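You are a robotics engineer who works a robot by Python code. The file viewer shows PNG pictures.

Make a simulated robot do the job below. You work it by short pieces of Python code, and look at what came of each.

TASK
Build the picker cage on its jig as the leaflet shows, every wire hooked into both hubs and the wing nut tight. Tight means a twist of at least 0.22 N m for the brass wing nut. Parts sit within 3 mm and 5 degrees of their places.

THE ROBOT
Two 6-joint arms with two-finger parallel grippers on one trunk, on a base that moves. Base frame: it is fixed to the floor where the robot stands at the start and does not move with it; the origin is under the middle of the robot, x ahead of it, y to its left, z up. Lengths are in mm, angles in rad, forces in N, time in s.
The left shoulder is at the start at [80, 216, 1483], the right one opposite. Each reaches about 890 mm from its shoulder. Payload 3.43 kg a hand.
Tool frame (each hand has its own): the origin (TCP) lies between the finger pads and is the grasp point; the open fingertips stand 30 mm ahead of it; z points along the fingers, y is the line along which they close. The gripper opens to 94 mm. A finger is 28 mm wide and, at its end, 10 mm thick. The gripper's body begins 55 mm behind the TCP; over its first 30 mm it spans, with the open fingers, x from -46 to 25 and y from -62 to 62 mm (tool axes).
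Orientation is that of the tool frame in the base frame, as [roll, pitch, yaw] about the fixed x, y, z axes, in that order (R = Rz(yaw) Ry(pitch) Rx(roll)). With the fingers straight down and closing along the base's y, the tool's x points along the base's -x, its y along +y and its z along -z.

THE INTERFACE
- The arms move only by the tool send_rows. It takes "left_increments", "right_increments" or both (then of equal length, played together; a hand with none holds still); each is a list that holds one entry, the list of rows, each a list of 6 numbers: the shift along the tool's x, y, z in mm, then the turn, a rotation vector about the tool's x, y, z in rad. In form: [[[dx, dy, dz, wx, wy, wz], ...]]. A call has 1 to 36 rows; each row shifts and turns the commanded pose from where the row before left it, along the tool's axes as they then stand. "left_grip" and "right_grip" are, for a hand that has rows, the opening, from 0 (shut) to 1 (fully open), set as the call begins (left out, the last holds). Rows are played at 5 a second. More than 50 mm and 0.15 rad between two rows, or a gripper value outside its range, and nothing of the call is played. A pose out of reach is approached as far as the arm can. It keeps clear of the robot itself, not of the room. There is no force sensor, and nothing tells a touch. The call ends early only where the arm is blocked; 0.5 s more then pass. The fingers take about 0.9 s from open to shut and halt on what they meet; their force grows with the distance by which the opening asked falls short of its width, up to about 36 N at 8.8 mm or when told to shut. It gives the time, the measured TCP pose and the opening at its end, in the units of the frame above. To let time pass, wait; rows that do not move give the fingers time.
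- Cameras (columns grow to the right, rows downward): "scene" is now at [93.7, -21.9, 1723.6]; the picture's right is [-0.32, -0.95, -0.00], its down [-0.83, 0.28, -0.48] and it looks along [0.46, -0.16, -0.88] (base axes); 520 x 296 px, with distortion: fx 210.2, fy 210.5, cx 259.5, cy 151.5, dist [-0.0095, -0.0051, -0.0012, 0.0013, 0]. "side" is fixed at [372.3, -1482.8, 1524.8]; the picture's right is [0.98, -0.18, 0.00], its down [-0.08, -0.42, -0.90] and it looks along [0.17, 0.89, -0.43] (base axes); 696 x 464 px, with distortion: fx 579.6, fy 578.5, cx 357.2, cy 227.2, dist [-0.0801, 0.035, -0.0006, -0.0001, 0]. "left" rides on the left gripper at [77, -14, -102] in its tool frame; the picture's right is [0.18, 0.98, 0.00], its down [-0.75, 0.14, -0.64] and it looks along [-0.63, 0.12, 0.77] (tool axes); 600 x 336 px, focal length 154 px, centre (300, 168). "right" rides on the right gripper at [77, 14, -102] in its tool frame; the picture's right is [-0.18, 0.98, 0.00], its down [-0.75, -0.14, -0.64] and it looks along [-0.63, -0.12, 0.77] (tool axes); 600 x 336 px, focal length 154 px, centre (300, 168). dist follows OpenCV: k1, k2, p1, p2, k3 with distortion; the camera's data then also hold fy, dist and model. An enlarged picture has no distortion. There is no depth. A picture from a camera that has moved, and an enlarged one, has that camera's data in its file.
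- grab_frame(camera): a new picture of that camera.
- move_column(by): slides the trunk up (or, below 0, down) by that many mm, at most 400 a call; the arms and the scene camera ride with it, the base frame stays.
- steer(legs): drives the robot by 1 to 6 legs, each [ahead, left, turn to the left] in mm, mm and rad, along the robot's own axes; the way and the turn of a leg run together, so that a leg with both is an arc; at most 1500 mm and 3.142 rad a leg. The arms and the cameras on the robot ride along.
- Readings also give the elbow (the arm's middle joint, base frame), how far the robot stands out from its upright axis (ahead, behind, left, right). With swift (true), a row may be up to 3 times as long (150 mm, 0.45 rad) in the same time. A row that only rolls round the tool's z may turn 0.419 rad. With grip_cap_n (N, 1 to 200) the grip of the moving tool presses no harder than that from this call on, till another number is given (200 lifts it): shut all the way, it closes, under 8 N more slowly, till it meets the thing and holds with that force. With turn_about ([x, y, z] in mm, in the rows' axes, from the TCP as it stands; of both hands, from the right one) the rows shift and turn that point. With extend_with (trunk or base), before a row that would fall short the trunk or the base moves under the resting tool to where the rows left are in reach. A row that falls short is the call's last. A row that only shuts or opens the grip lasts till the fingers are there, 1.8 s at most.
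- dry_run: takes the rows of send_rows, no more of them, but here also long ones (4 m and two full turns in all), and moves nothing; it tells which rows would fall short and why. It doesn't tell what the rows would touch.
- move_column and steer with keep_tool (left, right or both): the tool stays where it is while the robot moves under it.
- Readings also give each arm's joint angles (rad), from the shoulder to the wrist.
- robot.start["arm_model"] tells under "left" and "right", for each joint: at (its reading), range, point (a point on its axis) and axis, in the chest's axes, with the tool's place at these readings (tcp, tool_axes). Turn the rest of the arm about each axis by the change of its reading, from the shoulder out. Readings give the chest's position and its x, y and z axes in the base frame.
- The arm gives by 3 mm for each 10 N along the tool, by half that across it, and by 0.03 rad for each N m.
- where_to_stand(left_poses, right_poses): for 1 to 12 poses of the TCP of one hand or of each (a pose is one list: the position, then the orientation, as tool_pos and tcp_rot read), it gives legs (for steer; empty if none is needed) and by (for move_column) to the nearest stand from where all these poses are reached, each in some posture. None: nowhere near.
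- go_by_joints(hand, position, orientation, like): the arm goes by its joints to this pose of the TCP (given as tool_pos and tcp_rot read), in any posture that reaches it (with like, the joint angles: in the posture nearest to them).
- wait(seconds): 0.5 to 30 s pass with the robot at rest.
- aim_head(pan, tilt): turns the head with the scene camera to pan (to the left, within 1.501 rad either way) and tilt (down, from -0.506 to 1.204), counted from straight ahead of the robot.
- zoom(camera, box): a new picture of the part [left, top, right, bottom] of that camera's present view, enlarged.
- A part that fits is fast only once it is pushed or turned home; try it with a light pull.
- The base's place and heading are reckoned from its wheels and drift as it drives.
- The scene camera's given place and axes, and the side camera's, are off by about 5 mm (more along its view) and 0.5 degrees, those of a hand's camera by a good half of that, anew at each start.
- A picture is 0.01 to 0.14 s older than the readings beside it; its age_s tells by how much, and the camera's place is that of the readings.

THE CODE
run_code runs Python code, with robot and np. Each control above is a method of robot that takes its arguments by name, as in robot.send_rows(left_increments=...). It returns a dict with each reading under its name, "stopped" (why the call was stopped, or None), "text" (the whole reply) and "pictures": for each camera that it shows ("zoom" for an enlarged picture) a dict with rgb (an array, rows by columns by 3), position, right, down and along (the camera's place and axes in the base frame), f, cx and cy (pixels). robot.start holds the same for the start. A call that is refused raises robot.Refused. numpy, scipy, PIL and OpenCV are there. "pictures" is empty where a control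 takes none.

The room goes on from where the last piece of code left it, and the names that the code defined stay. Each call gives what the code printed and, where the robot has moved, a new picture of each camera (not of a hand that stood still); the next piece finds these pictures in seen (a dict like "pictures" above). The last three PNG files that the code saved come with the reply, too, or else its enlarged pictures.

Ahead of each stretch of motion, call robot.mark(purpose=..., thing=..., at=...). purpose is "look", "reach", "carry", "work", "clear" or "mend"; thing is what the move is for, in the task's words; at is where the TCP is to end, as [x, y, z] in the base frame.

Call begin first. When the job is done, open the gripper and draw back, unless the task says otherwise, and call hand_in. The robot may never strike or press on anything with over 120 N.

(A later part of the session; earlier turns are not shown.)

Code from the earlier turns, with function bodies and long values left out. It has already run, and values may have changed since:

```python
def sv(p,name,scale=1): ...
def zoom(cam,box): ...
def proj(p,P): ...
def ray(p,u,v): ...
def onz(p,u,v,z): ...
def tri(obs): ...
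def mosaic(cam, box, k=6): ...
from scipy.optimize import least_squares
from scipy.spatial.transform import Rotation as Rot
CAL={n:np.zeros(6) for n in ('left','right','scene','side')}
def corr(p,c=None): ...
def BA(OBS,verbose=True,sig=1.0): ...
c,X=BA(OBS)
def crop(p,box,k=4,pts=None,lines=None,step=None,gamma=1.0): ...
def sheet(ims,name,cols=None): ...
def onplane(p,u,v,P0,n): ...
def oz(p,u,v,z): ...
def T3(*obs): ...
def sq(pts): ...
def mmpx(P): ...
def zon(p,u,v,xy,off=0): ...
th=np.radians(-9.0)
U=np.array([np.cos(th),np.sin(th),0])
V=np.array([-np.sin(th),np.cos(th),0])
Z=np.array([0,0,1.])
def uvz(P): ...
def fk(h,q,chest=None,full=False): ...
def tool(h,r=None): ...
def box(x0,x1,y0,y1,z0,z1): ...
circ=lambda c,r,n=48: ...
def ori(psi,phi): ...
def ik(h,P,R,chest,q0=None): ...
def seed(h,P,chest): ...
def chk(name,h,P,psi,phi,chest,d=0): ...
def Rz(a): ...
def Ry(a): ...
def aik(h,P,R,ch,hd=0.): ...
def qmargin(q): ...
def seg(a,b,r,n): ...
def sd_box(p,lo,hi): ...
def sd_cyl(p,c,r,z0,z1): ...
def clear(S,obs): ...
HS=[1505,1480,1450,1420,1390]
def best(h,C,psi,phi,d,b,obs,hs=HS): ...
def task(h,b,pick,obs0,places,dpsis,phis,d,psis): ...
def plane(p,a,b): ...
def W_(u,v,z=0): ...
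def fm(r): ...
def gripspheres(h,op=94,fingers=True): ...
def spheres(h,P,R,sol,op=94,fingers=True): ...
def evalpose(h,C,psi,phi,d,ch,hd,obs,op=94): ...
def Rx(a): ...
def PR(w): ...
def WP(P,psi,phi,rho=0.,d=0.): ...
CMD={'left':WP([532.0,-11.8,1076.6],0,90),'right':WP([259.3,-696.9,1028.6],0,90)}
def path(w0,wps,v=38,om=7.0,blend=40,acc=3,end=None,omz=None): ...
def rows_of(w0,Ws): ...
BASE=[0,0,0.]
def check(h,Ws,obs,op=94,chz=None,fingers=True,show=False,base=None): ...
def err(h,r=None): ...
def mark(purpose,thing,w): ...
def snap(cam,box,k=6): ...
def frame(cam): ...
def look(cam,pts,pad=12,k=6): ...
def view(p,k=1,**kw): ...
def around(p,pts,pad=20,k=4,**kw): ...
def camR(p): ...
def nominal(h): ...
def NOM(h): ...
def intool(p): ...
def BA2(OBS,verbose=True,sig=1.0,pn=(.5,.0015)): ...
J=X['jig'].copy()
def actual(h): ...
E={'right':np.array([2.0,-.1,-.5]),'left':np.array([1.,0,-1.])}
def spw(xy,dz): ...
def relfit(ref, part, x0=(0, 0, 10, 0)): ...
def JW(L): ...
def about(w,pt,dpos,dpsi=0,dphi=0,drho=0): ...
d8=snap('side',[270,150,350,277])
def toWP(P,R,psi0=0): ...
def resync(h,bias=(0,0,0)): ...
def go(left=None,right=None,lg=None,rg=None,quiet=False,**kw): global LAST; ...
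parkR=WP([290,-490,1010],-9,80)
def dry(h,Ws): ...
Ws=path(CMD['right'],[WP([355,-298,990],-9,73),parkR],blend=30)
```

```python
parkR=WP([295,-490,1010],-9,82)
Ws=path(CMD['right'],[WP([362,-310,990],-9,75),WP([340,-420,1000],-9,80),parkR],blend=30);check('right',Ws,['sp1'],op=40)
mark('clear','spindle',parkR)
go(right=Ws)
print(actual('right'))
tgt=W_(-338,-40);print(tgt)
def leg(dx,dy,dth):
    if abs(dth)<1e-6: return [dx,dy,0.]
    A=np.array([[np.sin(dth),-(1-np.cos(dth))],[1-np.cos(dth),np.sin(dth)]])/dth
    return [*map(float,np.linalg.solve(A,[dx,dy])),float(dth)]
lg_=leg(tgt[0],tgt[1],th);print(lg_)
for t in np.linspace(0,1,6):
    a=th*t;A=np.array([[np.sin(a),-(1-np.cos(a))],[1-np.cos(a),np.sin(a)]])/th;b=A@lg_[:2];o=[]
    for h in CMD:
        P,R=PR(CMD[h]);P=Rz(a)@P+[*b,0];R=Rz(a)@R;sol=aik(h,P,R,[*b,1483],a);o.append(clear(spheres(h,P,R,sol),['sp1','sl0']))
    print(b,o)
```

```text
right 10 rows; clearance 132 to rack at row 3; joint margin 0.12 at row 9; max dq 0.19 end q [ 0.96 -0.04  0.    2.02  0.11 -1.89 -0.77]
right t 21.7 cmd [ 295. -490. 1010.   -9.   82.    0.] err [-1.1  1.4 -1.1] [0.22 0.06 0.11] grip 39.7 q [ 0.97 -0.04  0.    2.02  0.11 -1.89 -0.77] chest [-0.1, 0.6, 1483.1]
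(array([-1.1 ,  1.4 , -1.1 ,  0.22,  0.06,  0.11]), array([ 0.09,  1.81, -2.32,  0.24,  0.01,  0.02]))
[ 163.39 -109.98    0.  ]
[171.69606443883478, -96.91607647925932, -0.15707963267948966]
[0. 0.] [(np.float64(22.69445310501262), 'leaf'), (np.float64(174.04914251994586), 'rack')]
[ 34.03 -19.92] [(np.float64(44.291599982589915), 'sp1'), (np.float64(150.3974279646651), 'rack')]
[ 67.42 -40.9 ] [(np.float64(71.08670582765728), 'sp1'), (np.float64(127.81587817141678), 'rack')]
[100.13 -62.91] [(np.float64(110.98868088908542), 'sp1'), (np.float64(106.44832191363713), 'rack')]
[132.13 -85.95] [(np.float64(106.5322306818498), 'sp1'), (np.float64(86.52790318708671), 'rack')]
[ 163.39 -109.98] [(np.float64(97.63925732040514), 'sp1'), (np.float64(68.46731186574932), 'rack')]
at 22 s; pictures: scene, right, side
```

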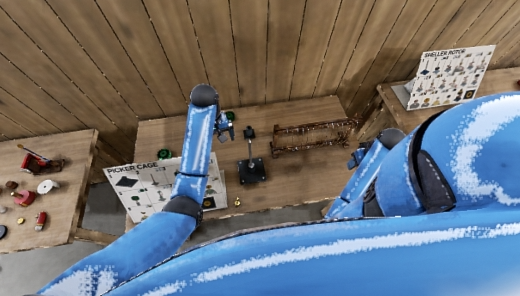

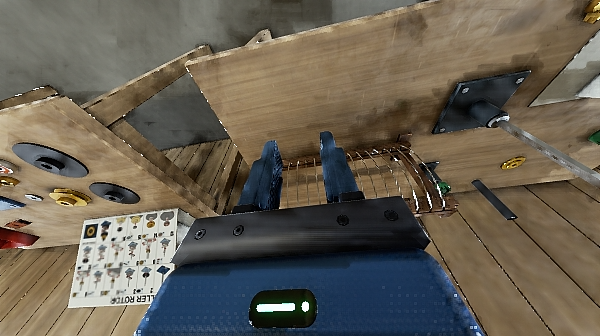

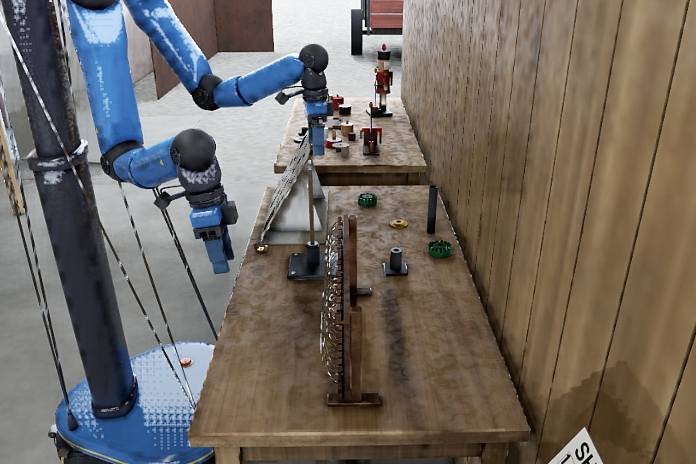

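```python
HS[:]=list(range(1505,1330,-10))
def task2(h,b,pick,obs0,top,low,dpsis,phis,d,psis,n=3):
    o=[]
    for phi in phis:
        for psi in psis:
            a=best(h,pick,psi,phi,d,b,obs0)
            if a[0]<5: continue
            for dp in dpsis:
                c=best(h,top,psi+dp,phi,d,b,[],[1505,1485]);c2=best(h,low,psi+dp,phi,d,b,[],[1505,1485])
                if c[1] is None or c2[1] is None: continue
                o.append((round(min(a[0],c[0],c2[0])),psi,round(psi+dp),phi,str(a[1:]).replace('np.float64',''),str(c[1:]).replace('np.float64',''),str(c2[1:]).replace('np.float64','')))
    o.sort(key=lambda r:-r[0])
    for r in o[:n]: print('   ',*r)
for v in (-70,-40,-10):
    b=[*W_(-338,v)[:2],th];print('v',v)
    print(' hubA');task2('left',b,[863.7,-104,770.5],['sp1','sl0'],[*J[:2],1090],[*J[:2],843],[-19,71],[50],20,range(-70,21,5))
    print(' sleeve');task2('left',b,[877.8,28.5,815],['sp1'],[*J[:2],1135],[*J[:2],914],[-40,-20,0],[35,40],-6,range(-50,31,10))
    print(' hubB');task2('left',b,[731.7,281.6,760],['sp1'],[*J[:2],1075],[*J[:2],1009],[-32.5,-122.5,57.5],[65,70,75],24,list(range(-130,-60,10))+list(range(50,121,10)))
    print(' cap');task2('left',b,[795,99,755],['sp1'],[600,-50,1000],[600,-50,1000],[0],[70,80,90],27,range(-90,91,15))
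```

```text
v -70
 hubA
    18 -65 6 50 (((0.2), 18, 'sl0'), 1365) (((0.19), 212, 'leaf'), 1505) (((0.85), 117, 'jig'), 1505)
    17 -60 11 50 (((0.25), 17, 'leaf'), 1375) (((0.2), 214, 'leaf'), 1505) (((0.8), 117, 'jig'), 1505)
    12 -55 16 50 (((0.27), 12, 'leaf'), 1385) (((0.13), 217, 'leaf'), 1505) (((0.74), 117, 'jig'), 1505)
 sleeve
    17 30 -10 35 (((0.11), 17, 'leaf'), 1415) (((0.13), 199, 'leaf'), 1505) (((0.72), 109, 'leaf'), 1505)
    17 30 10 35 (((0.11), 17, 'leaf'), 1415) (((0.24), 225, 'leaf'), 1505) (((0.71), 128, 'jig'), 1505)
    16 20 0 40 (((0.15), 16, 'leaf'), 1435) (((0.15), 219, 'leaf'), 1505) (((0.78), 124, 'leaf'), 1505)
 hubB
    27 90 -32 65 (((0.13), 27, 'leaf'), 1455) (((0.1), 186, 'leaf'), 1505) (((0.28), 136, 'leaf'), 1505)
    25 90 -32 70 (((0.18), 25, 'leaf'), 1455) (((0.13), 191, 'leaf'), 1505) (((0.29), 140, 'leaf'), 1505)
    21 110 -12 70 (((0.21), 21, 'leaf'), 1425) (((0.15), 200, 'leaf'), 1505) (((0.32), 152, 'leaf'), 1505)
 cap
    48 -75 -75 80 (((0.14), 48, 'leaf'), 1425) (((0.13), 85, 'leaf'), 1505) (((0.13), 85, 'leaf'), 1505)
    47 -30 -30 80 (((0.13), 47, 'leaf'), 1455) (((0.21), 82, 'leaf'), 1505) (((0.21), 82, 'leaf'), 1505)
    42 -60 -60 80 (((0.18), 42, 'leaf'), 1435) (((0.17), 79, 'leaf'), 1505) (((0.17), 79, 'leaf'), 1505)
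v -40
 hubA
    18 -65 6 50 (((0.24), 18, 'sl0'), 1365) (((0.21), 212, 'leaf'), 1505) (((0.8), 117, 'jig'), 1505)
    16 -5 -24 50 (((0.19), 16, 'leaf'), 1425) (((0.12), 190, 'leaf'), 1505) (((0.76), 80, 'leaf'), 1505)
    14 -60 11 50 (((0.27), 14, 'leaf'), 1375) (((0.15), 213, 'leaf'), 1505) (((0.75), 117, 'jig'), 1505)
 sleeve
    21 20 -20 40 (((0.11), 21, 'leaf'), 1435) (((0.12), 190, 'leaf'), 1505) (((0.73), 93, 'leaf'), 1505)
    21 20 0 40 (((0.11), 21, 'leaf'), 1435) (((0.21), 219, 'leaf'), 1505) (((0.79), 124, 'leaf'), 1505)
    18 30 -10 40 (((0.18), 18, 'leaf'), 1415) (((0.16), 205, 'leaf'), 1505) (((0.78), 109, 'leaf'), 1505)
 hubB
    36 120 -2 65 (((0.1), 36, 'leaf'), 1415) (((0.15), 201, 'leaf'), 1505) (((0.36), 155, 'leaf'), 1505)
    30 100 -22 70 (((0.16), 30, 'leaf'), 1455) (((0.16), 197, 'leaf'), 1505) (((0.34), 146, 'leaf'), 1505)
    27 90 -32 65 (((0.15), 27, 'leaf'), 1465) (((0.14), 186, 'leaf'), 1505) (((0.31), 136, 'leaf'), 1505)
 cap
    51 -75 -75 80 (((0.13), 51, 'leaf'), 1435) (((0.14), 85, 'leaf'), 1505) (((0.14), 85, 'leaf'), 1505)
    48 -45 -45 80 (((0.14), 48, 'leaf'), 1455) (((0.2), 78, 'leaf'), 1505) (((0.2), 78, 'leaf'), 1505)
    47 -60 -60 80 (((0.16), 47, 'leaf'), 1445) (((0.18), 79, 'leaf'), 1505) (((0.18), 79, 'leaf'), 1505)
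v -10
 hubA
    22 0 -19 50 (((0.11), 22, 'leaf'), 1415) (((0.18), 195, 'leaf'), 1505) (((0.84), 88, 'leaf'), 1505)
    20 -30 -49 50 (((0.12), 20, 'leaf'), 1425) (((0.12), 147, 'leaf'), 1505) (((0.77), 39, 'leaf'), 1505)
    18 -65 6 50 (((0.24), 18, 'sl0'), 1365) (((0.17), 209, 'leaf'), 1505) (((0.75), 117, 'jig'), 1505)
 sleeve
    21 -50 -50 40 (((0.17), 21, 'leaf'), 1405) (((0.11), 142, 'leaf'), 1505) (((0.72), 45, 'leaf'), 1505)
    14 -40 -60 40 (((0.17), 14, 'leaf'), 1425) (((0.12), 127, 'leaf'), 1505) (((0.73), 23, 'leaf'), 1505)
    14 -40 -40 40 (((0.17), 14, 'leaf'), 1425) (((0.11), 158, 'leaf'), 1505) (((0.72), 61, 'leaf'), 1505)
 hubB
    34 120 -2 65 (((0.13), 34, 'leaf'), 1425) (((0.12), 198, 'leaf'), 1505) (((0.33), 155, 'leaf'), 1505)
    32 90 -32 65 (((0.12), 32, 'leaf'), 1475) (((0.19), 186, 'leaf'), 1505) (((0.36), 136, 'leaf'), 1505)
    32 100 -22 70 (((0.18), 32, 'leaf'), 1465) (((0.14), 196, 'leaf'), 1505) (((0.37), 146, 'leaf'), 1505)
 cap
    48 30 30 80 (((0.16), 48, 'leaf'), 1465) (((0.13), 122, 'leaf'), 1505) (((0.13), 122, 'leaf'), 1505)
    43 -90 -90 80 (((0.23), 43, 'leaf'), 1425) (((0.12), 97, 'leaf'), 1505) (((0.12), 97, 'leaf'), 1505)
    42 -30 -30 80 (((0.2), 42, 'leaf'), 1465) (((0.22), 82, 'leaf'), 1505) (((0.22), 82, 'leaf'), 1505)
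at 22 s; pictures: none, as the robot has not moved
```

```python
tgt=W_(-338,-30);lg_=leg(tgt[0],tgt[1],th)
mark('reach','hub',[850,-100,785])
r=robot.steer(legs=[lg_]);LAST=r;print(r['text'])
r=robot.aim_head(pan=0.15,tilt=1.0);LAST=r;print(r['text'])
```

```text
time: 24.3
left_tool_pos: [687.1, -193.3, 1076.0]
left_tcp_rot: [3.142, 0.0, 2.988]
left_grip_width: 93.9
left_joint angles: [-0.466, 0.489, 0.0, 1.524, 0.0, -2.011, 0.466]
left_elbow: [439.5, -16.6, 1180.8]
right_tool_pos: [380.2, -629.7, 1009.2]
right_tcp_rot: [3.137, 0.136, 2.833]
right_grip_width: 39.7
right_joint angles: [0.967, -0.042, 0.0, 2.026, 0.106, -1.89, -0.771]
right_elbow: [219.6, -341.4, 1118.8]
trunk travel left (down, up): [-814.0, 26.0]
robot x, y, heading: [166.1, -99.0, -0.154]
stands out: [585.0, 354.0, 374.0, 540.0]
chest position: [165.1, -101.9, 1481.7]
chest axes: [[0.9883, -0.1527, -0.0009], [0.1527, 0.9883, 0.0006], [0.0008, -0.0007, 1.0]]
head pan, tilt: [-0.328, 1.068]
time: 25.6
left_tool_pos: [687.9, -194.3, 1075.7]
left_tcp_rot: [3.142, 0.001, 2.988]
left_grip_width: 93.9
left_joint angles: [-0.466, 0.489, 0.0, 1.524, 0.0, -2.011, 0.466]
left_elbow: [439.5, -16.6, 1180.8]
right_tool_pos: [379.9, -627.6, 1009.8]
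right_tcp_rot: [3.137, 0.137, 2.834]
right_grip_width: 39.7
right_joint angles: [0.965, -0.042, 0.0, 2.026, 0.106, -1.89, -0.771]
right_elbow: [219.6, -341.4, 1118.8]
trunk travel left (down, up): [-814.0, 26.0]
robot x, y, heading: [166.1, -99.0, -0.154]
stands out: [585.0, 354.0, 374.0, 540.0]
chest position: [165.2, -100.1, 1482.5]
chest axes: [[0.9883, -0.1526, -0.0003], [0.1526, 0.9883, 0.0002], [0.0003, -0.0002, 1.0]]
head pan, tilt: [0.15, 1.0]
at 26 s; pictures: scene, right, left, side
```

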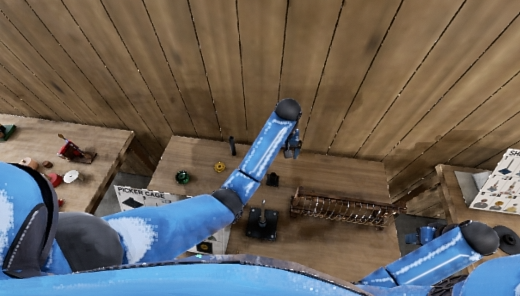

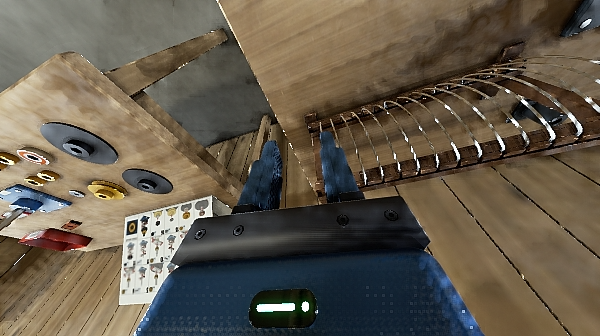

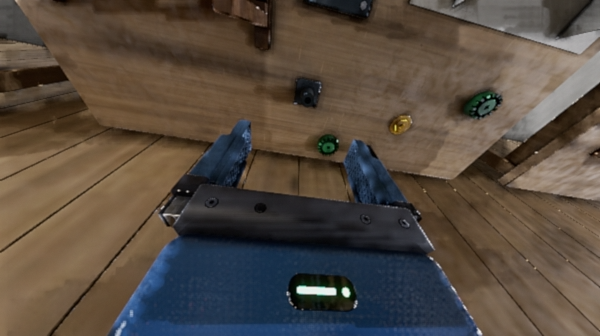

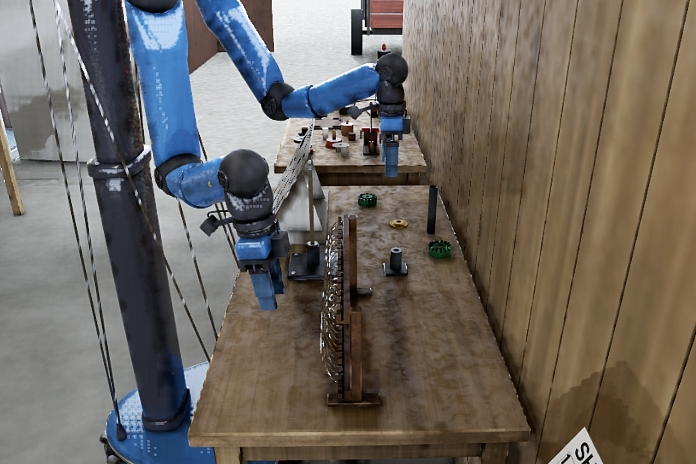

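```python
s4=snap('scene',[168,128,320,248]);view(s4,1.6,gamma=.7).save('a.png')
l4=snap('left',[240,0,515,160]);view(l4,1,gamma=.7).save('b.png')
for n in ('b_nl','b_nr','b_fl','b_fr','hubB','cap','sleeve','rk0'): print(n,proj(corr(s4),X[n])[0],proj(corr(l4),X[n])[0])
print('hubA',proj(corr(l4),X['hubA']))
```

```text
b_nl [489.36 613.59] [ 926.66 -550.98]
b_nr [622.31 635.56] [ 528.83 -706.96]
b_fl [511.77 482.17] [740.88  37.17]
b_fr [637.77 501.53] [425.99 -55.64]
hubB [ 88.44 280.62] [1477.62  650.68]
cap [312.41 223.54] [968.97 761.63]
sleeve [380.38  55.9 ] [ 880.86 1087.58]
rk0 [775.7  382.68] [ -57.06 -198.34]
hubA [[529.1 889.1]]
at 26 s; pictures: a.png, b.png
```

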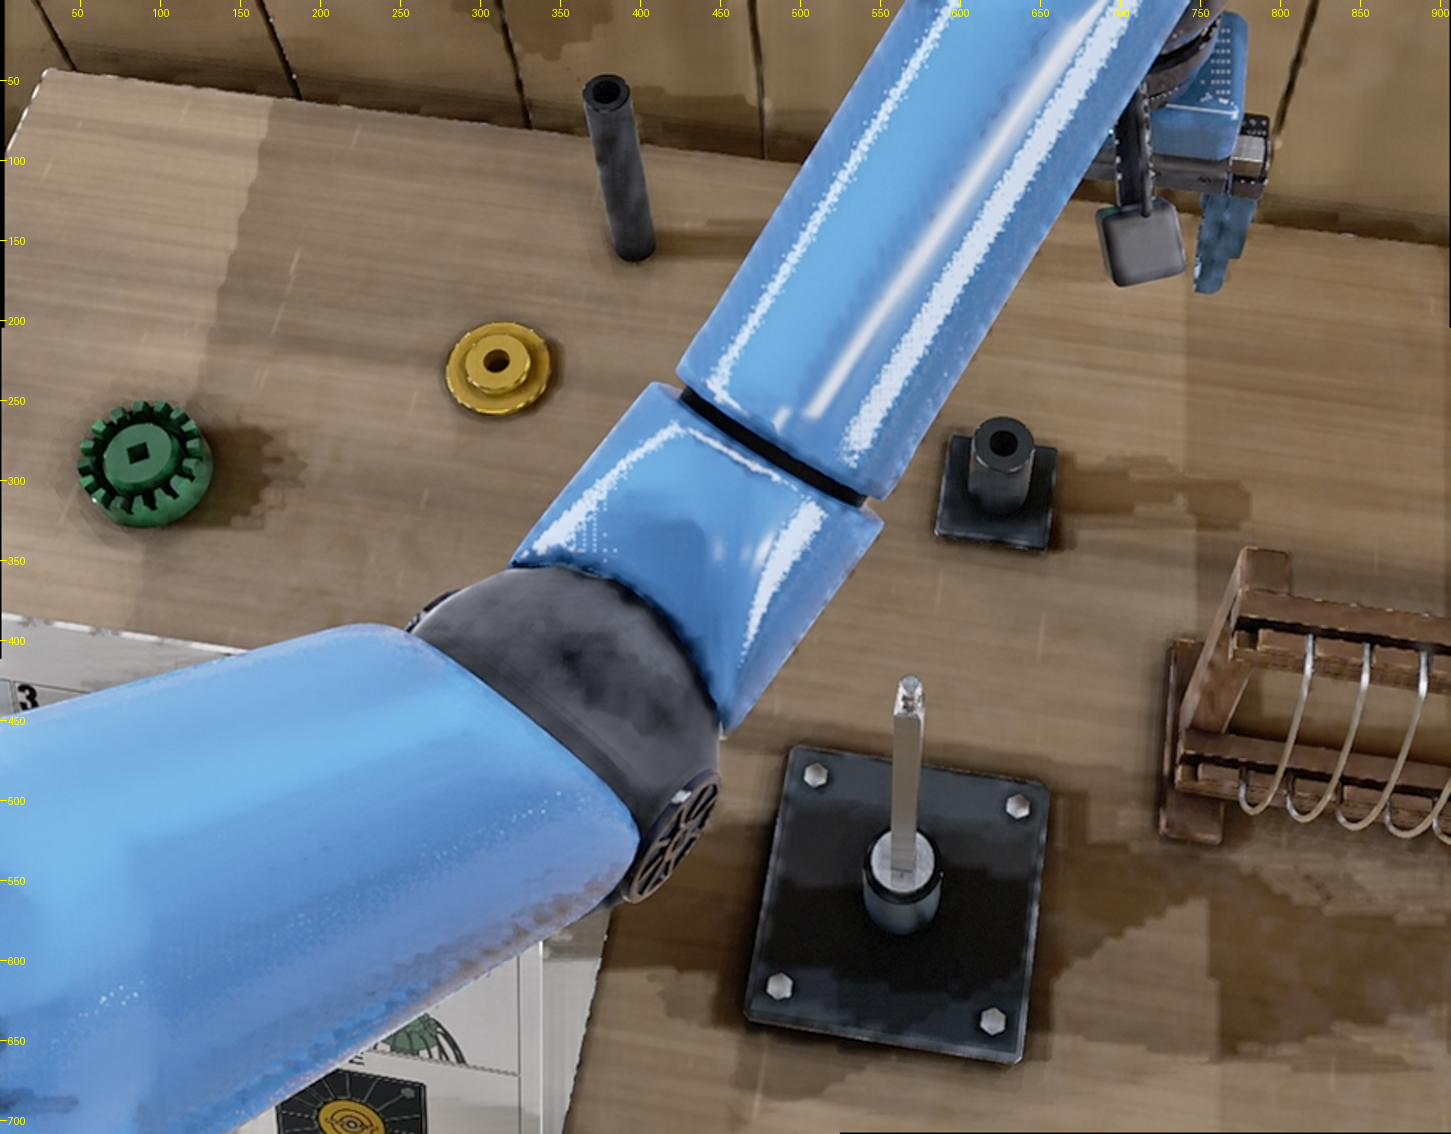

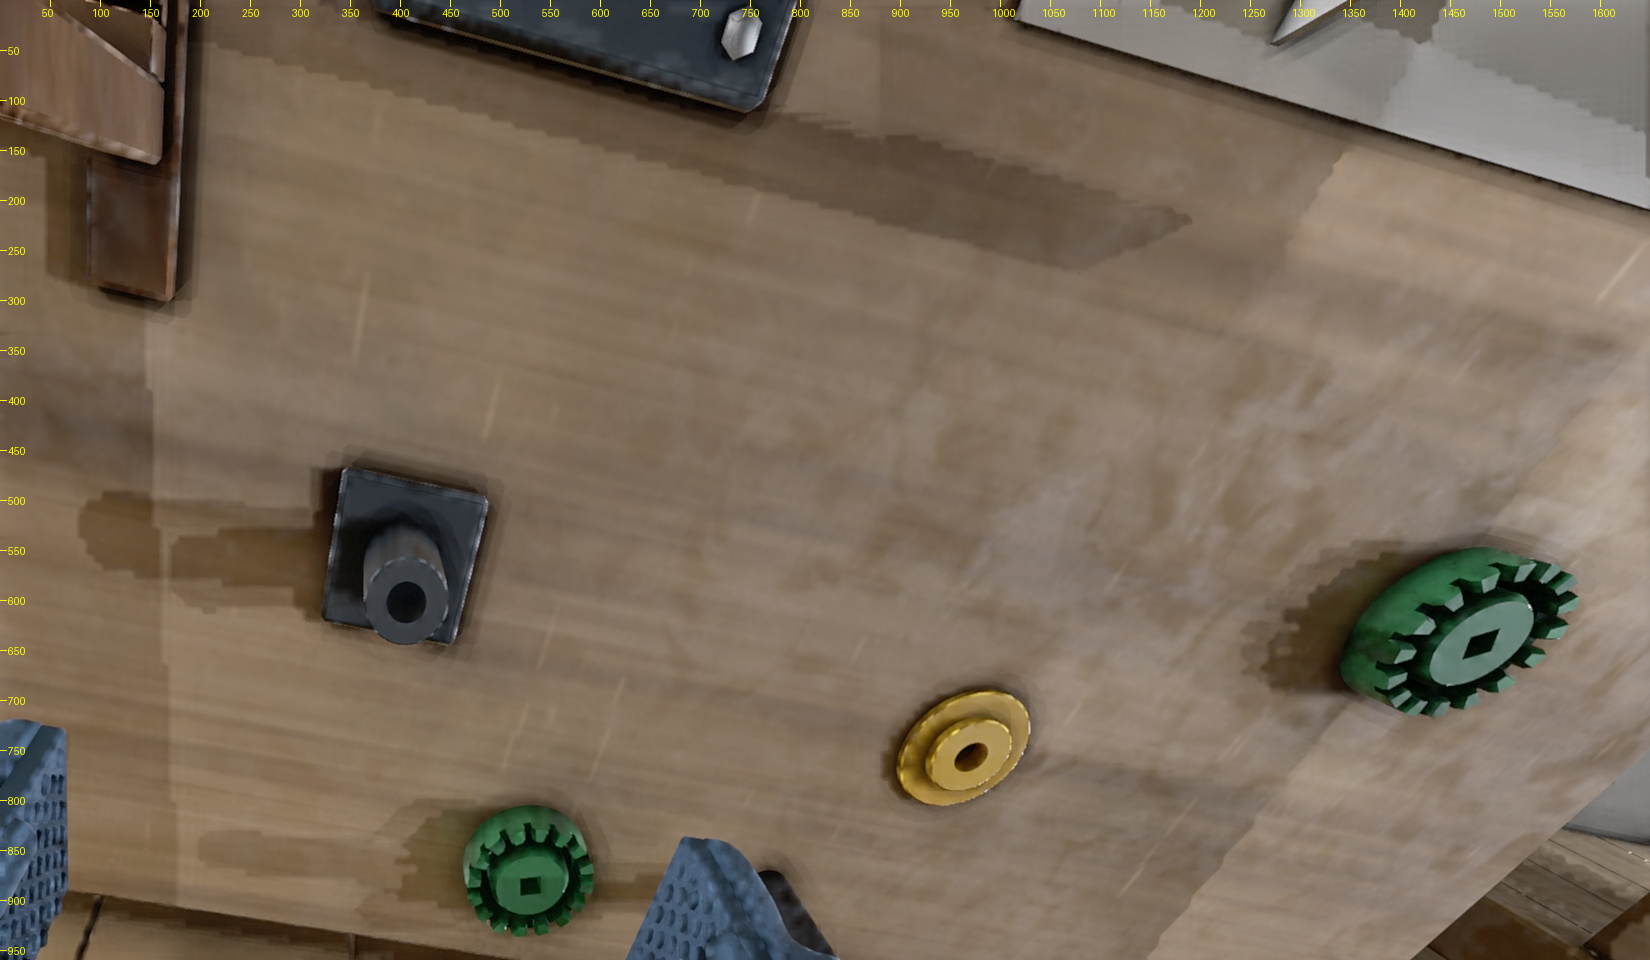

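```python
k=1/1.6
X['stand']=X['collar']-[0,0,6]
ob=[(s4,'b_nl',779*k,986*k),(s4,'b_nr',992.5*k,1021.5*k),(s4,'b_fl',816*k,774*k),(s4,'b_fr',1017.5*k,805.5*k),(s4,'hubB',138.5*k,452.5*k),(s4,'cap',497*k,360.5*k),(s4,'sleeve',606*k,92*k),(s4,'stand',1003*k,443*k),
(l4,'hubA',530.5,886),(l4,'cap',970.5,757),(l4,'hubB',1482,644),(l4,'b_fl',742,35),(l4,'stand',406,602)]
OD={'d':np.zeros(3),'c':np.array([165.2,-100.5,0])}
def odo(p,d=None):
    d=OD['d'] if d is None else d;q=dict(p);R=Rz(d[2])
    q['position']=R@(np.array(p['position'])-OD['c'])+OD['c']+[d[0],d[1],0]
    for k_ in ('right','down','along'): q[k_]=R@np.array(p[k_])
    return q
def fitod(ob):
    pics={id(p):p for p,*_ in ob};ids=list(pics)
    def res(x):
        cs={i:corr(odo(pics[i],x[:3]),CAL[pics[i]['cam']]+x[3+6*j:9+6*j]) for j,i in enumerate(ids)}
        return np.r_[np.concatenate([proj(cs[id(p)],X[n])[0]-[u,v] for p,n,u,v in ob]),x[3:]/np.tile([.7,.7,.7,.0015,.0015,.0015],len(ids))]
    so=least_squares(res,np.zeros(3+6*len(ids)),x_scale=[1,1,.002]+[1,1,1,.002,.002,.002]*len(ids));print(so.x[:2],np.degrees(so.x[2]),so.fun.round(1));return so.x[:3]
OD['d']=fitod(ob)
def snap(cam,box,k=6):
    m=mosaic(cam,box,k);m['cam']=cam
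    if cam!='side': m=odo(m)
    if cam in CMD: m['cmd']=CMD[cam].copy()
    return m
def frame(cam):
    m=robot.grab_frame(camera=cam)['pictures'][cam];m['cam']=cam;return odo(m) if cam!='side' else m
def tool(h,r=None):
    r=r or LAST;R=Rz(OD['d'][2]);return R@(np.array(r[h+'_tool_pos'],float)-OD['c'])+OD['c']+[*OD['d'][:2],0],R@Rot.from_euler('xyz',r[h+'_tcp_rot']).as_matrix()
s4,l4=odo(s4),odo(l4)
BASE[:]=[165.2+OD['d'][0],-100.5+OD['d'][1],np.radians(-8.78)+OD['d'][2]]
for h in CMD:
    P,R=PR(CMD[h]);CMD[h]=toWP(Rz(BASE[2])@P+[BASE[0],BASE[1],0],Rz(BASE[2])@R,CMD[h][3]);print(h,CMD[h],actual(h))
def clear(S,obs):
    p=S[:,:3];t=(p-[J[0],J[1],0])@np.array([U,V,Z]).T;D={}
    D['table']=sd_box(t,[-198,-720,700],[415,590,750]);D['wall']=440-t[:,0]
    D['rack']=np.minimum(sd_box(t,[68,-532,751],[115,-128,963]),sd_box(t,[38,-503,775],[70,-152,945]))
    a=np.radians(61);n=np.array([-np.sin(a),0,np.cos(a)]);sl=np.array([np.cos(a),0,np.sin(a)]);o=t-[-28,0,988]
    D['leaf']=np.minimum(sd_box(np.c_[o@sl,t[:,1],o@n],[-275,137,-4],[31,560,0]),sd_box(t,[-60,190,751],[10,510,870]))
    D['stand']=sd_cyl(p,X['stand'],17,751,814);D['jig']=sd_cyl(p,J,18,751,818)
    if 'sp1' in obs: D['sp1']=sd_cyl(p,J,7,751,1054)
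    if 'sl0' in obs: D['sl0']=sd_cyl(p,X['sleeve'],13,751,900)
    if 'cage' in obs: D['cage']=sd_cyl(p,J,64,830,1026)
    D={k:(v-S[:,3]).min() for k,v in D.items()};k=min(D,key=D.get);return D[k],k
print('spindle top',T3((s4,909*k,684*k),(d8,242,62)),J)
b=BASE
print(' hubA');task2('left',b,[863.7,-104,770.5],['sp1','sl0'],[*J[:2],1090],[*J[:2],843],[-19,71],[50],20,range(-70,21,5),8)
print(' sleeve');task2('left',b,[877.8,28.5,820],['sp1'],[*J[:2],1140],[*J[:2],919],[-40,-20,0],[42],23.5,range(-50,31,10),6)
sheet([crop(l4,[450,790,610,950],5,gamma=.7),crop(l4,[1330,535,1590,730],4,gamma=.7)],'a.png')
```

```text
[0.82 0.39] -0.11444649896589973 [ 0.7 -0.3  0.3 -0.7 -0.   0.5  0.1  0.1 -0.5 -0.1 -0.3  0.1 -0.4  0.2
  0.2  0.   0.7  0.6  0.7  0.7 -0.9  0.9 -0.8 -1.9  0.9  0.9  0.3 -0.2
  0.   0.4  0.3 -0.9  0.3  0.7 -1.1 -0.2 -0.5  0.6]
left [ 689.8  -194.02 1076.6    -8.89   90.      0.  ] (array([-1.27, -0.93, -0.9 , -0.03, -0.05, -0.02]), array([-1.02, -0.62, -1.88, -0.07, -0.09,  0.09]))
right [ 381.72 -629.83 1010.    -17.89   82.      0.  ] (array([-2.04,  2.19, -0.2 ,  0.29,  0.06,  0.19]), array([-1.3 ,  1.64, -1.38,  0.24,  0.02,  0.03]))
spindle top (array([ 503.59, -121.55, 1052.52]), [0.17, 0.17]) [ 503.49 -123.34  816.7 ]
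 hubA
    29 -35 -54 50 (((0.12), 32, 'leaf'), 1425) (((0.11), 144, 'leaf'), 1505) (((0.74), 29, 'leaf'), 1505)
    28 -60 11 50 (((0.12), 28, 'sl0'), 1385) (((0.14), 213, 'leaf'), 1505) (((0.74), 117, 'jig'), 1505)
    27 -5 -24 50 (((0.15), 27, 'leaf'), 1425) (((0.13), 194, 'leaf'), 1505) (((0.78), 83, 'leaf'), 1505)
    20 -30 -49 50 (((0.2), 20, 'leaf'), 1425) (((0.1), 152, 'leaf'), 1505) (((0.74), 42, 'leaf'), 1505)
    19 0 -19 50 (((0.24), 19, 'leaf'), 1415) (((0.15), 202, 'leaf'), 1505) (((0.8), 91, 'leaf'), 1505)
    18 -65 6 50 (((0.25), 18, 'sl0'), 1365) (((0.19), 217, 'leaf'), 1505) (((0.78), 117, 'jig'), 1505)
    17 -40 -59 50 (((0.22), 22, 'leaf'), 1415) (((0.11), 137, 'leaf'), 1505) (((0.75), 17, 'leaf'), 1505)
    17 -10 -29 50 (((0.21), 17, 'leaf'), 1425) (((0.12), 186, 'leaf'), 1505) (((0.76), 75, 'leaf'), 1505)
 sleeve
    45 20 0 42 (((0.18), 45, 'leaf'), 1475) (((0.15), 231, 'leaf'), 1505) (((0.7), 137, 'leaf'), 1505)
    13 0 0 42 (((0.44), 13, 'leaf'), 1475) (((0.15), 231, 'leaf'), 1505) (((0.7), 137, 'leaf'), 1505)
    -13 -50 -90 42 (((0.27), 31, 'leaf'), 1435) (((0.15), 133, 'leaf'), 1505) (((0.7), -13, 'leaf'), 1505)
at 26 s; pictures: a.png
```

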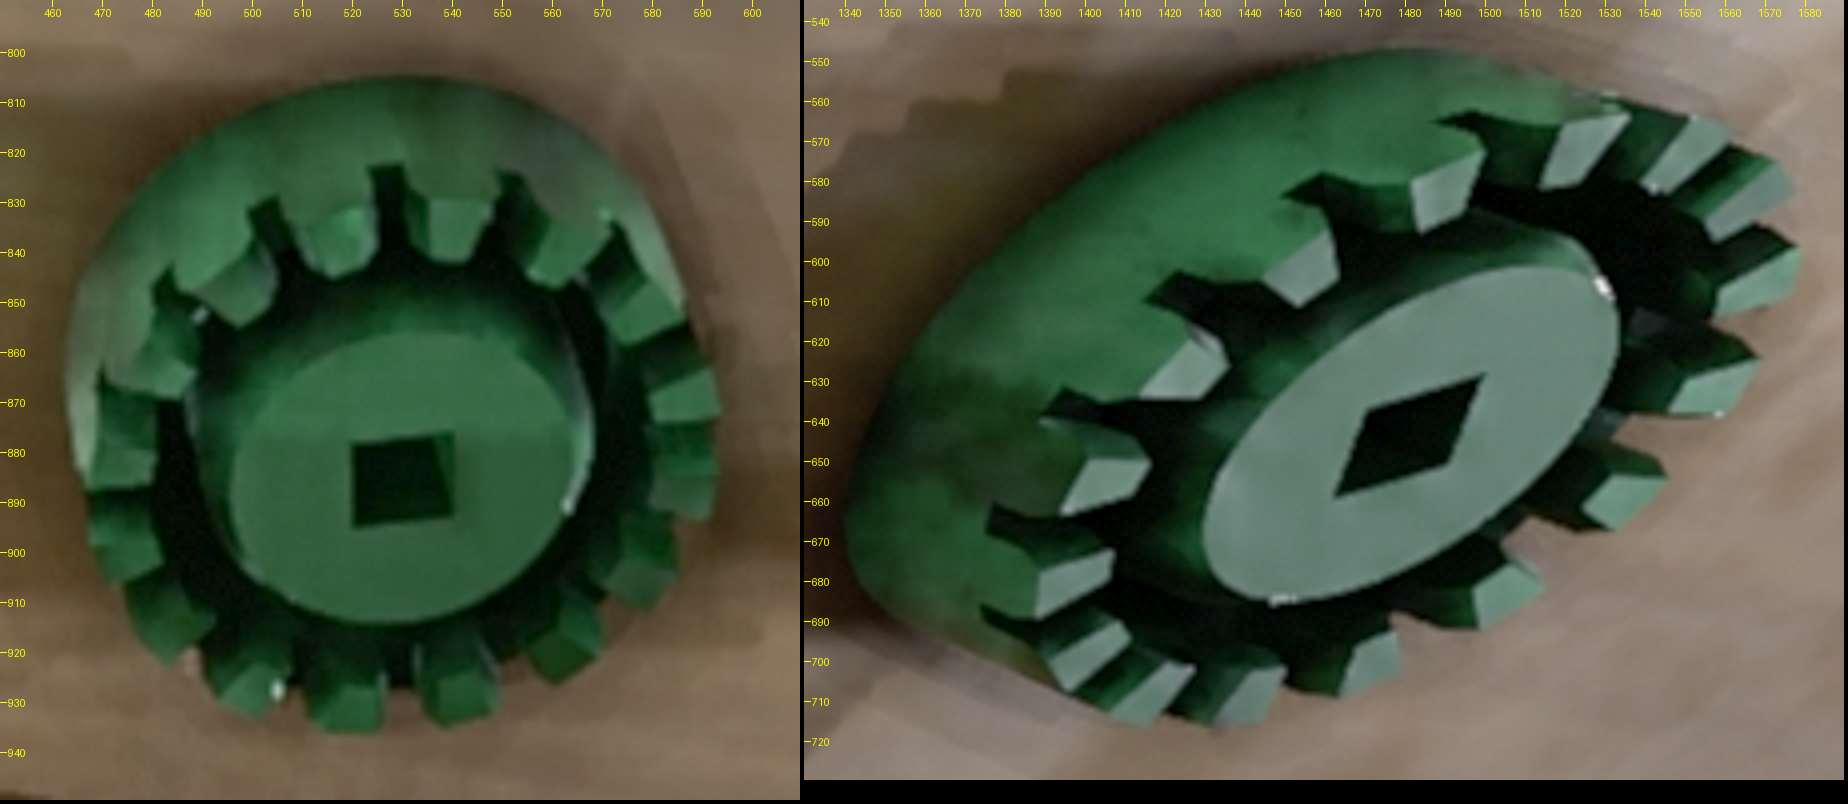

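```python
def yaw16(pts,c,half=False):
    d=np.array(pts)[:,:2]-c[:2];z=d[:,0]+1j*d[:,1];a=np.degrees(np.angle(np.exp(16j*np.angle(z)).sum())/16)+(11.25 if half else 0);return a%22.5,np.abs(z).mean()
sA=sq([oz(l4,*q,776) for q in [(520,878),(540.5,875.7),(540.3,892.7),(520,895.3)]]);sB=sq([oz(l4,*q,776) for q in [(1470.5,637),(1500.5,627.5),(1491,650.5),(1461.5,659.5)]]);print(sA,sB)
print(yaw16([oz(l4,*q,768) for q in [(527,822.7),(502,830),(552,824.5),(481.5,846),(571.5,834)]],sA[0]))
tB=[oz(l4,*q,776) for q in [(1491,581),(1453.5,601),(1425,627),(1405,655),(1397,680),(1401,697),(1416,708),(1441,708),(1471,701),(1505,684),(1535,659),(1558,631),(1568,604),(1566,584),(1551,573),(1525,573)]]
print(yaw16(tB,np.mean(tB,0),True),np.mean(tB,0))
CH=1422
gA=WP([863.7,-104,770.5],-5,50,d=20);preA=WP([863.7,-104,770.5],-5,50,d=75)
w0=CMD['left'].copy();w0[2]+=CH-1482.5
Ws=path(w0,[WP([770,-120,900],-6,60),preA],blend=60);check('left',np.vstack([w0,Ws,gA]),['sp1','sl0'],chz=CH,show=True)
w0=CMD['right'].copy();w0[2]+=CH-1482.5;check('right',[w0,w0],['sp1'],chz=CH,op=40)
```

```text
(array([ 862.38, -104.74]), np.float64(9.1), np.float64(10.26)) (array([730.27, 279.23]), np.float64(22.6), np.float64(10.19))
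(np.float64(9.828843948162929), np.float64(31.295571891642993))
(np.float64(22.39813898880678), np.float64(28.89705920008054)) [730.1  278.96 776.  ]
0 [ 689.8  -194.02 1016.1    -8.89   90.      0.  ] [-0.47  0.49  0.    1.52  0.   -2.01  0.47] 46 sp1
1 [ 695.62 -188.65 1007.68   -8.68   87.82    0.  ] [-0.46  0.47  0.    1.53 -0.02 -1.96  0.45] 42 sp1
2 [ 707.25 -177.92  990.84   -8.26   83.47    0.  ] [-0.44  0.42  0.    1.54 -0.05 -1.86  0.43] 38 sp1
3 [ 724.69 -161.82  965.59   -7.64   76.95    0.  ] [-0.41  0.36  0.    1.54 -0.1  -1.7   0.41] 39 sp1
4 [ 742.18 -145.73  940.25   -7.01   70.42    0.  ] [-0.39  0.31  0.    1.52 -0.14 -1.52  0.4 ] 37 leaf
5 [ 760.27 -130.71  913.62   -6.4    64.2     0.  ] [-0.36  0.27  0.    1.47 -0.18 -1.32  0.41] 20 leaf
6 [ 778.63 -118.11  885.87   -5.87   58.73    0.  ] [-0.33  0.25  0.    1.37 -0.22 -1.12  0.43] 8 leaf
7 [ 797.13 -108.09  857.18   -5.41   54.09    0.  ] [-0.3   0.27  0.    1.24 -0.27 -0.92  0.46] -5 leaf
8 [ 809.49 -102.53  837.7    -5.14   51.35    0.  ] [-0.29  0.29  0.    1.12 -0.31 -0.79  0.5 ] -12 leaf
9 [815.67 -99.8  827.95  -5.    50.     0.  ] [-0.28  0.31  0.    1.05 -0.34 -0.72  0.53] -15 leaf
10 [ 850.89 -102.88  785.82   -5.     50.      0.  ] [-0.26  0.57  0.    0.46 -0.54 -0.41  0.75] 6 table
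left 11 rows; clearance -15 to leaf at row 9; joint margin -0.00 at row 0; max dq 0.59 end q [-0.26  0.57  0.    0.46 -0.54 -0.41  0.75]
right 2 rows; clearance 58 to rack at row 0; joint margin 0.12 at row 0; max dq 0.00 end q [ 0.96 -0.04  0.    2.02  0.11 -1.89 -0.77]
at 26 s; pictures: none, as the robot has not moved
```

```python
CH=1424;ch0=1482.5
E['left']=np.array([-1.1,-.8,-1.2])
gA=WP(np.array([863.0,-104.4,770.5])-E['left'],-5,50,d=20);preA=gA.copy();preA[2]+=ch0-CH
Ws=path(CMD['left'],[WP([790,-125,930],-6,60),preA],blend=70,end=4);check('left',Ws,['sp1','sl0'],chz=ch0,show=True)
check('left',[gA,gA],['sp1','sl0'],chz=CH);print(clear(spheres('left',*PR(gA),aik('left',*PR(gA),[*BASE[:2],CH],BASE[2]))[:31],['sp1','sl0']))
print(dry('left',Ws))
```

```text
0 [ 695.93 -189.8  1067.64   -8.72   88.17    0.  ] [-0.46  0.47  0.    1.52 -0.02 -1.96  0.46] 97 sp1
1 [ 708.18 -181.36 1049.71   -8.36   84.5     0.  ] [-0.44  0.44  0.    1.51 -0.04 -1.86  0.44] 89 sp1
2 [ 726.55 -168.7  1022.83   -7.83   79.      0.  ] [-0.42  0.39  0.    1.49 -0.08 -1.71  0.42] 81 sp1
3 [ 744.93 -156.05  995.94   -7.3    73.49    0.  ] [-0.39  0.36  0.    1.44 -0.12 -1.54  0.41] 76 sp1
4 [ 763.39 -143.6   969.01   -6.78   68.08    0.  ] [-0.37  0.33  0.    1.38 -0.15 -1.36  0.41] 71 sp1
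5 [ 782.25 -132.3   941.86   -6.3    63.15    0.  ] [-0.34  0.32  0.    1.28 -0.19 -1.17  0.42] 66 leaf
6 [ 801.54 -122.31  914.5    -5.87   58.77    0.  ] [-0.31  0.34  0.    1.15 -0.23 -0.99  0.44] 55 leaf
7 [ 821.25 -113.68  886.97   -5.5    54.97    0.  ] [-0.29  0.38  0.    0.97 -0.28 -0.79  0.49] 49 leaf
8 [ 836.25 -108.01  866.25   -5.25   52.45    0.  ] [-0.27  0.45  0.    0.77 -0.35 -0.62  0.56] 51 leaf
9 [ 846.28 -104.32  852.43   -5.08   50.82    0.  ] [-0.26  0.52  0.    0.59 -0.44 -0.49  0.65] 59 sl0
10 [ 851.29 -102.48  845.52   -5.     50.      0.  ] [-0.25  0.58  0.    0.44 -0.55 -0.4   0.76] 56 sl0
left 11 rows; clearance 49 to leaf at row 7; joint margin 0.04 at row 0; max dq 0.20 end q [-0.25  0.58  0.    0.44 -0.55 -0.4   0.76]
left 2 rows; clearance 7 to table at row 0; joint margin 0.40 at row 0; max dq 0.00 end q [-0.25  0.58  0.    0.44 -0.55 -0.4   0.76]
(np.float64(22.77204765800863), 'leaf')
every row is in reach
at 26 s; pictures: scene, side
```

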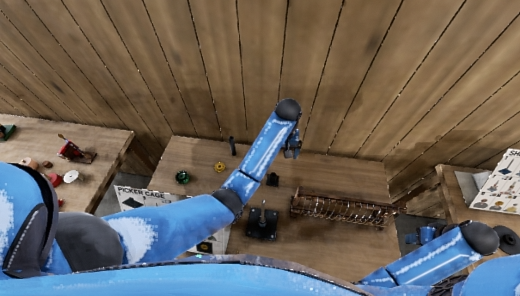

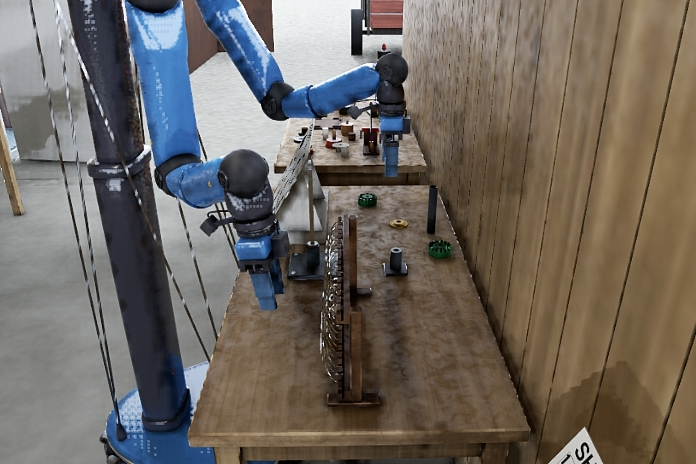

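```python
mark('reach','hub',gA)
go(left=Ws)
print(actual('left'),LAST['left_elbow'])
l5=snap('left',[235,10,400,200]);view(l5,1.2,gamma=.7).save('a.png');print(proj(corr(l5),X['hubA']))
d9=snap('side',[290,110,470,275]);view(d9,1.2,gamma=.7).save('b.png')
```

```text
left t 28.3 cmd [ 851.29 -102.48  845.52   -5.     50.      0.  ] err [-1.27 -0.6   0.18] [ 0.15 -0.12  0.17] grip 93.9 q [-0.26  0.58  0.    0.44 -0.55 -0.41  0.77] chest [165.4, -100.1, 1482.5]
(array([-1.27, -0.6 ,  0.18,  0.15, -0.12,  0.17]), array([ 1.13,  1.24, -1.14,  0.11, -0.19,  0.19])) [487.6, 6.9, 1201.1]
[[427.16 514.28]]
at 28 s; pictures: scene, left, side, a.png, b.png
```

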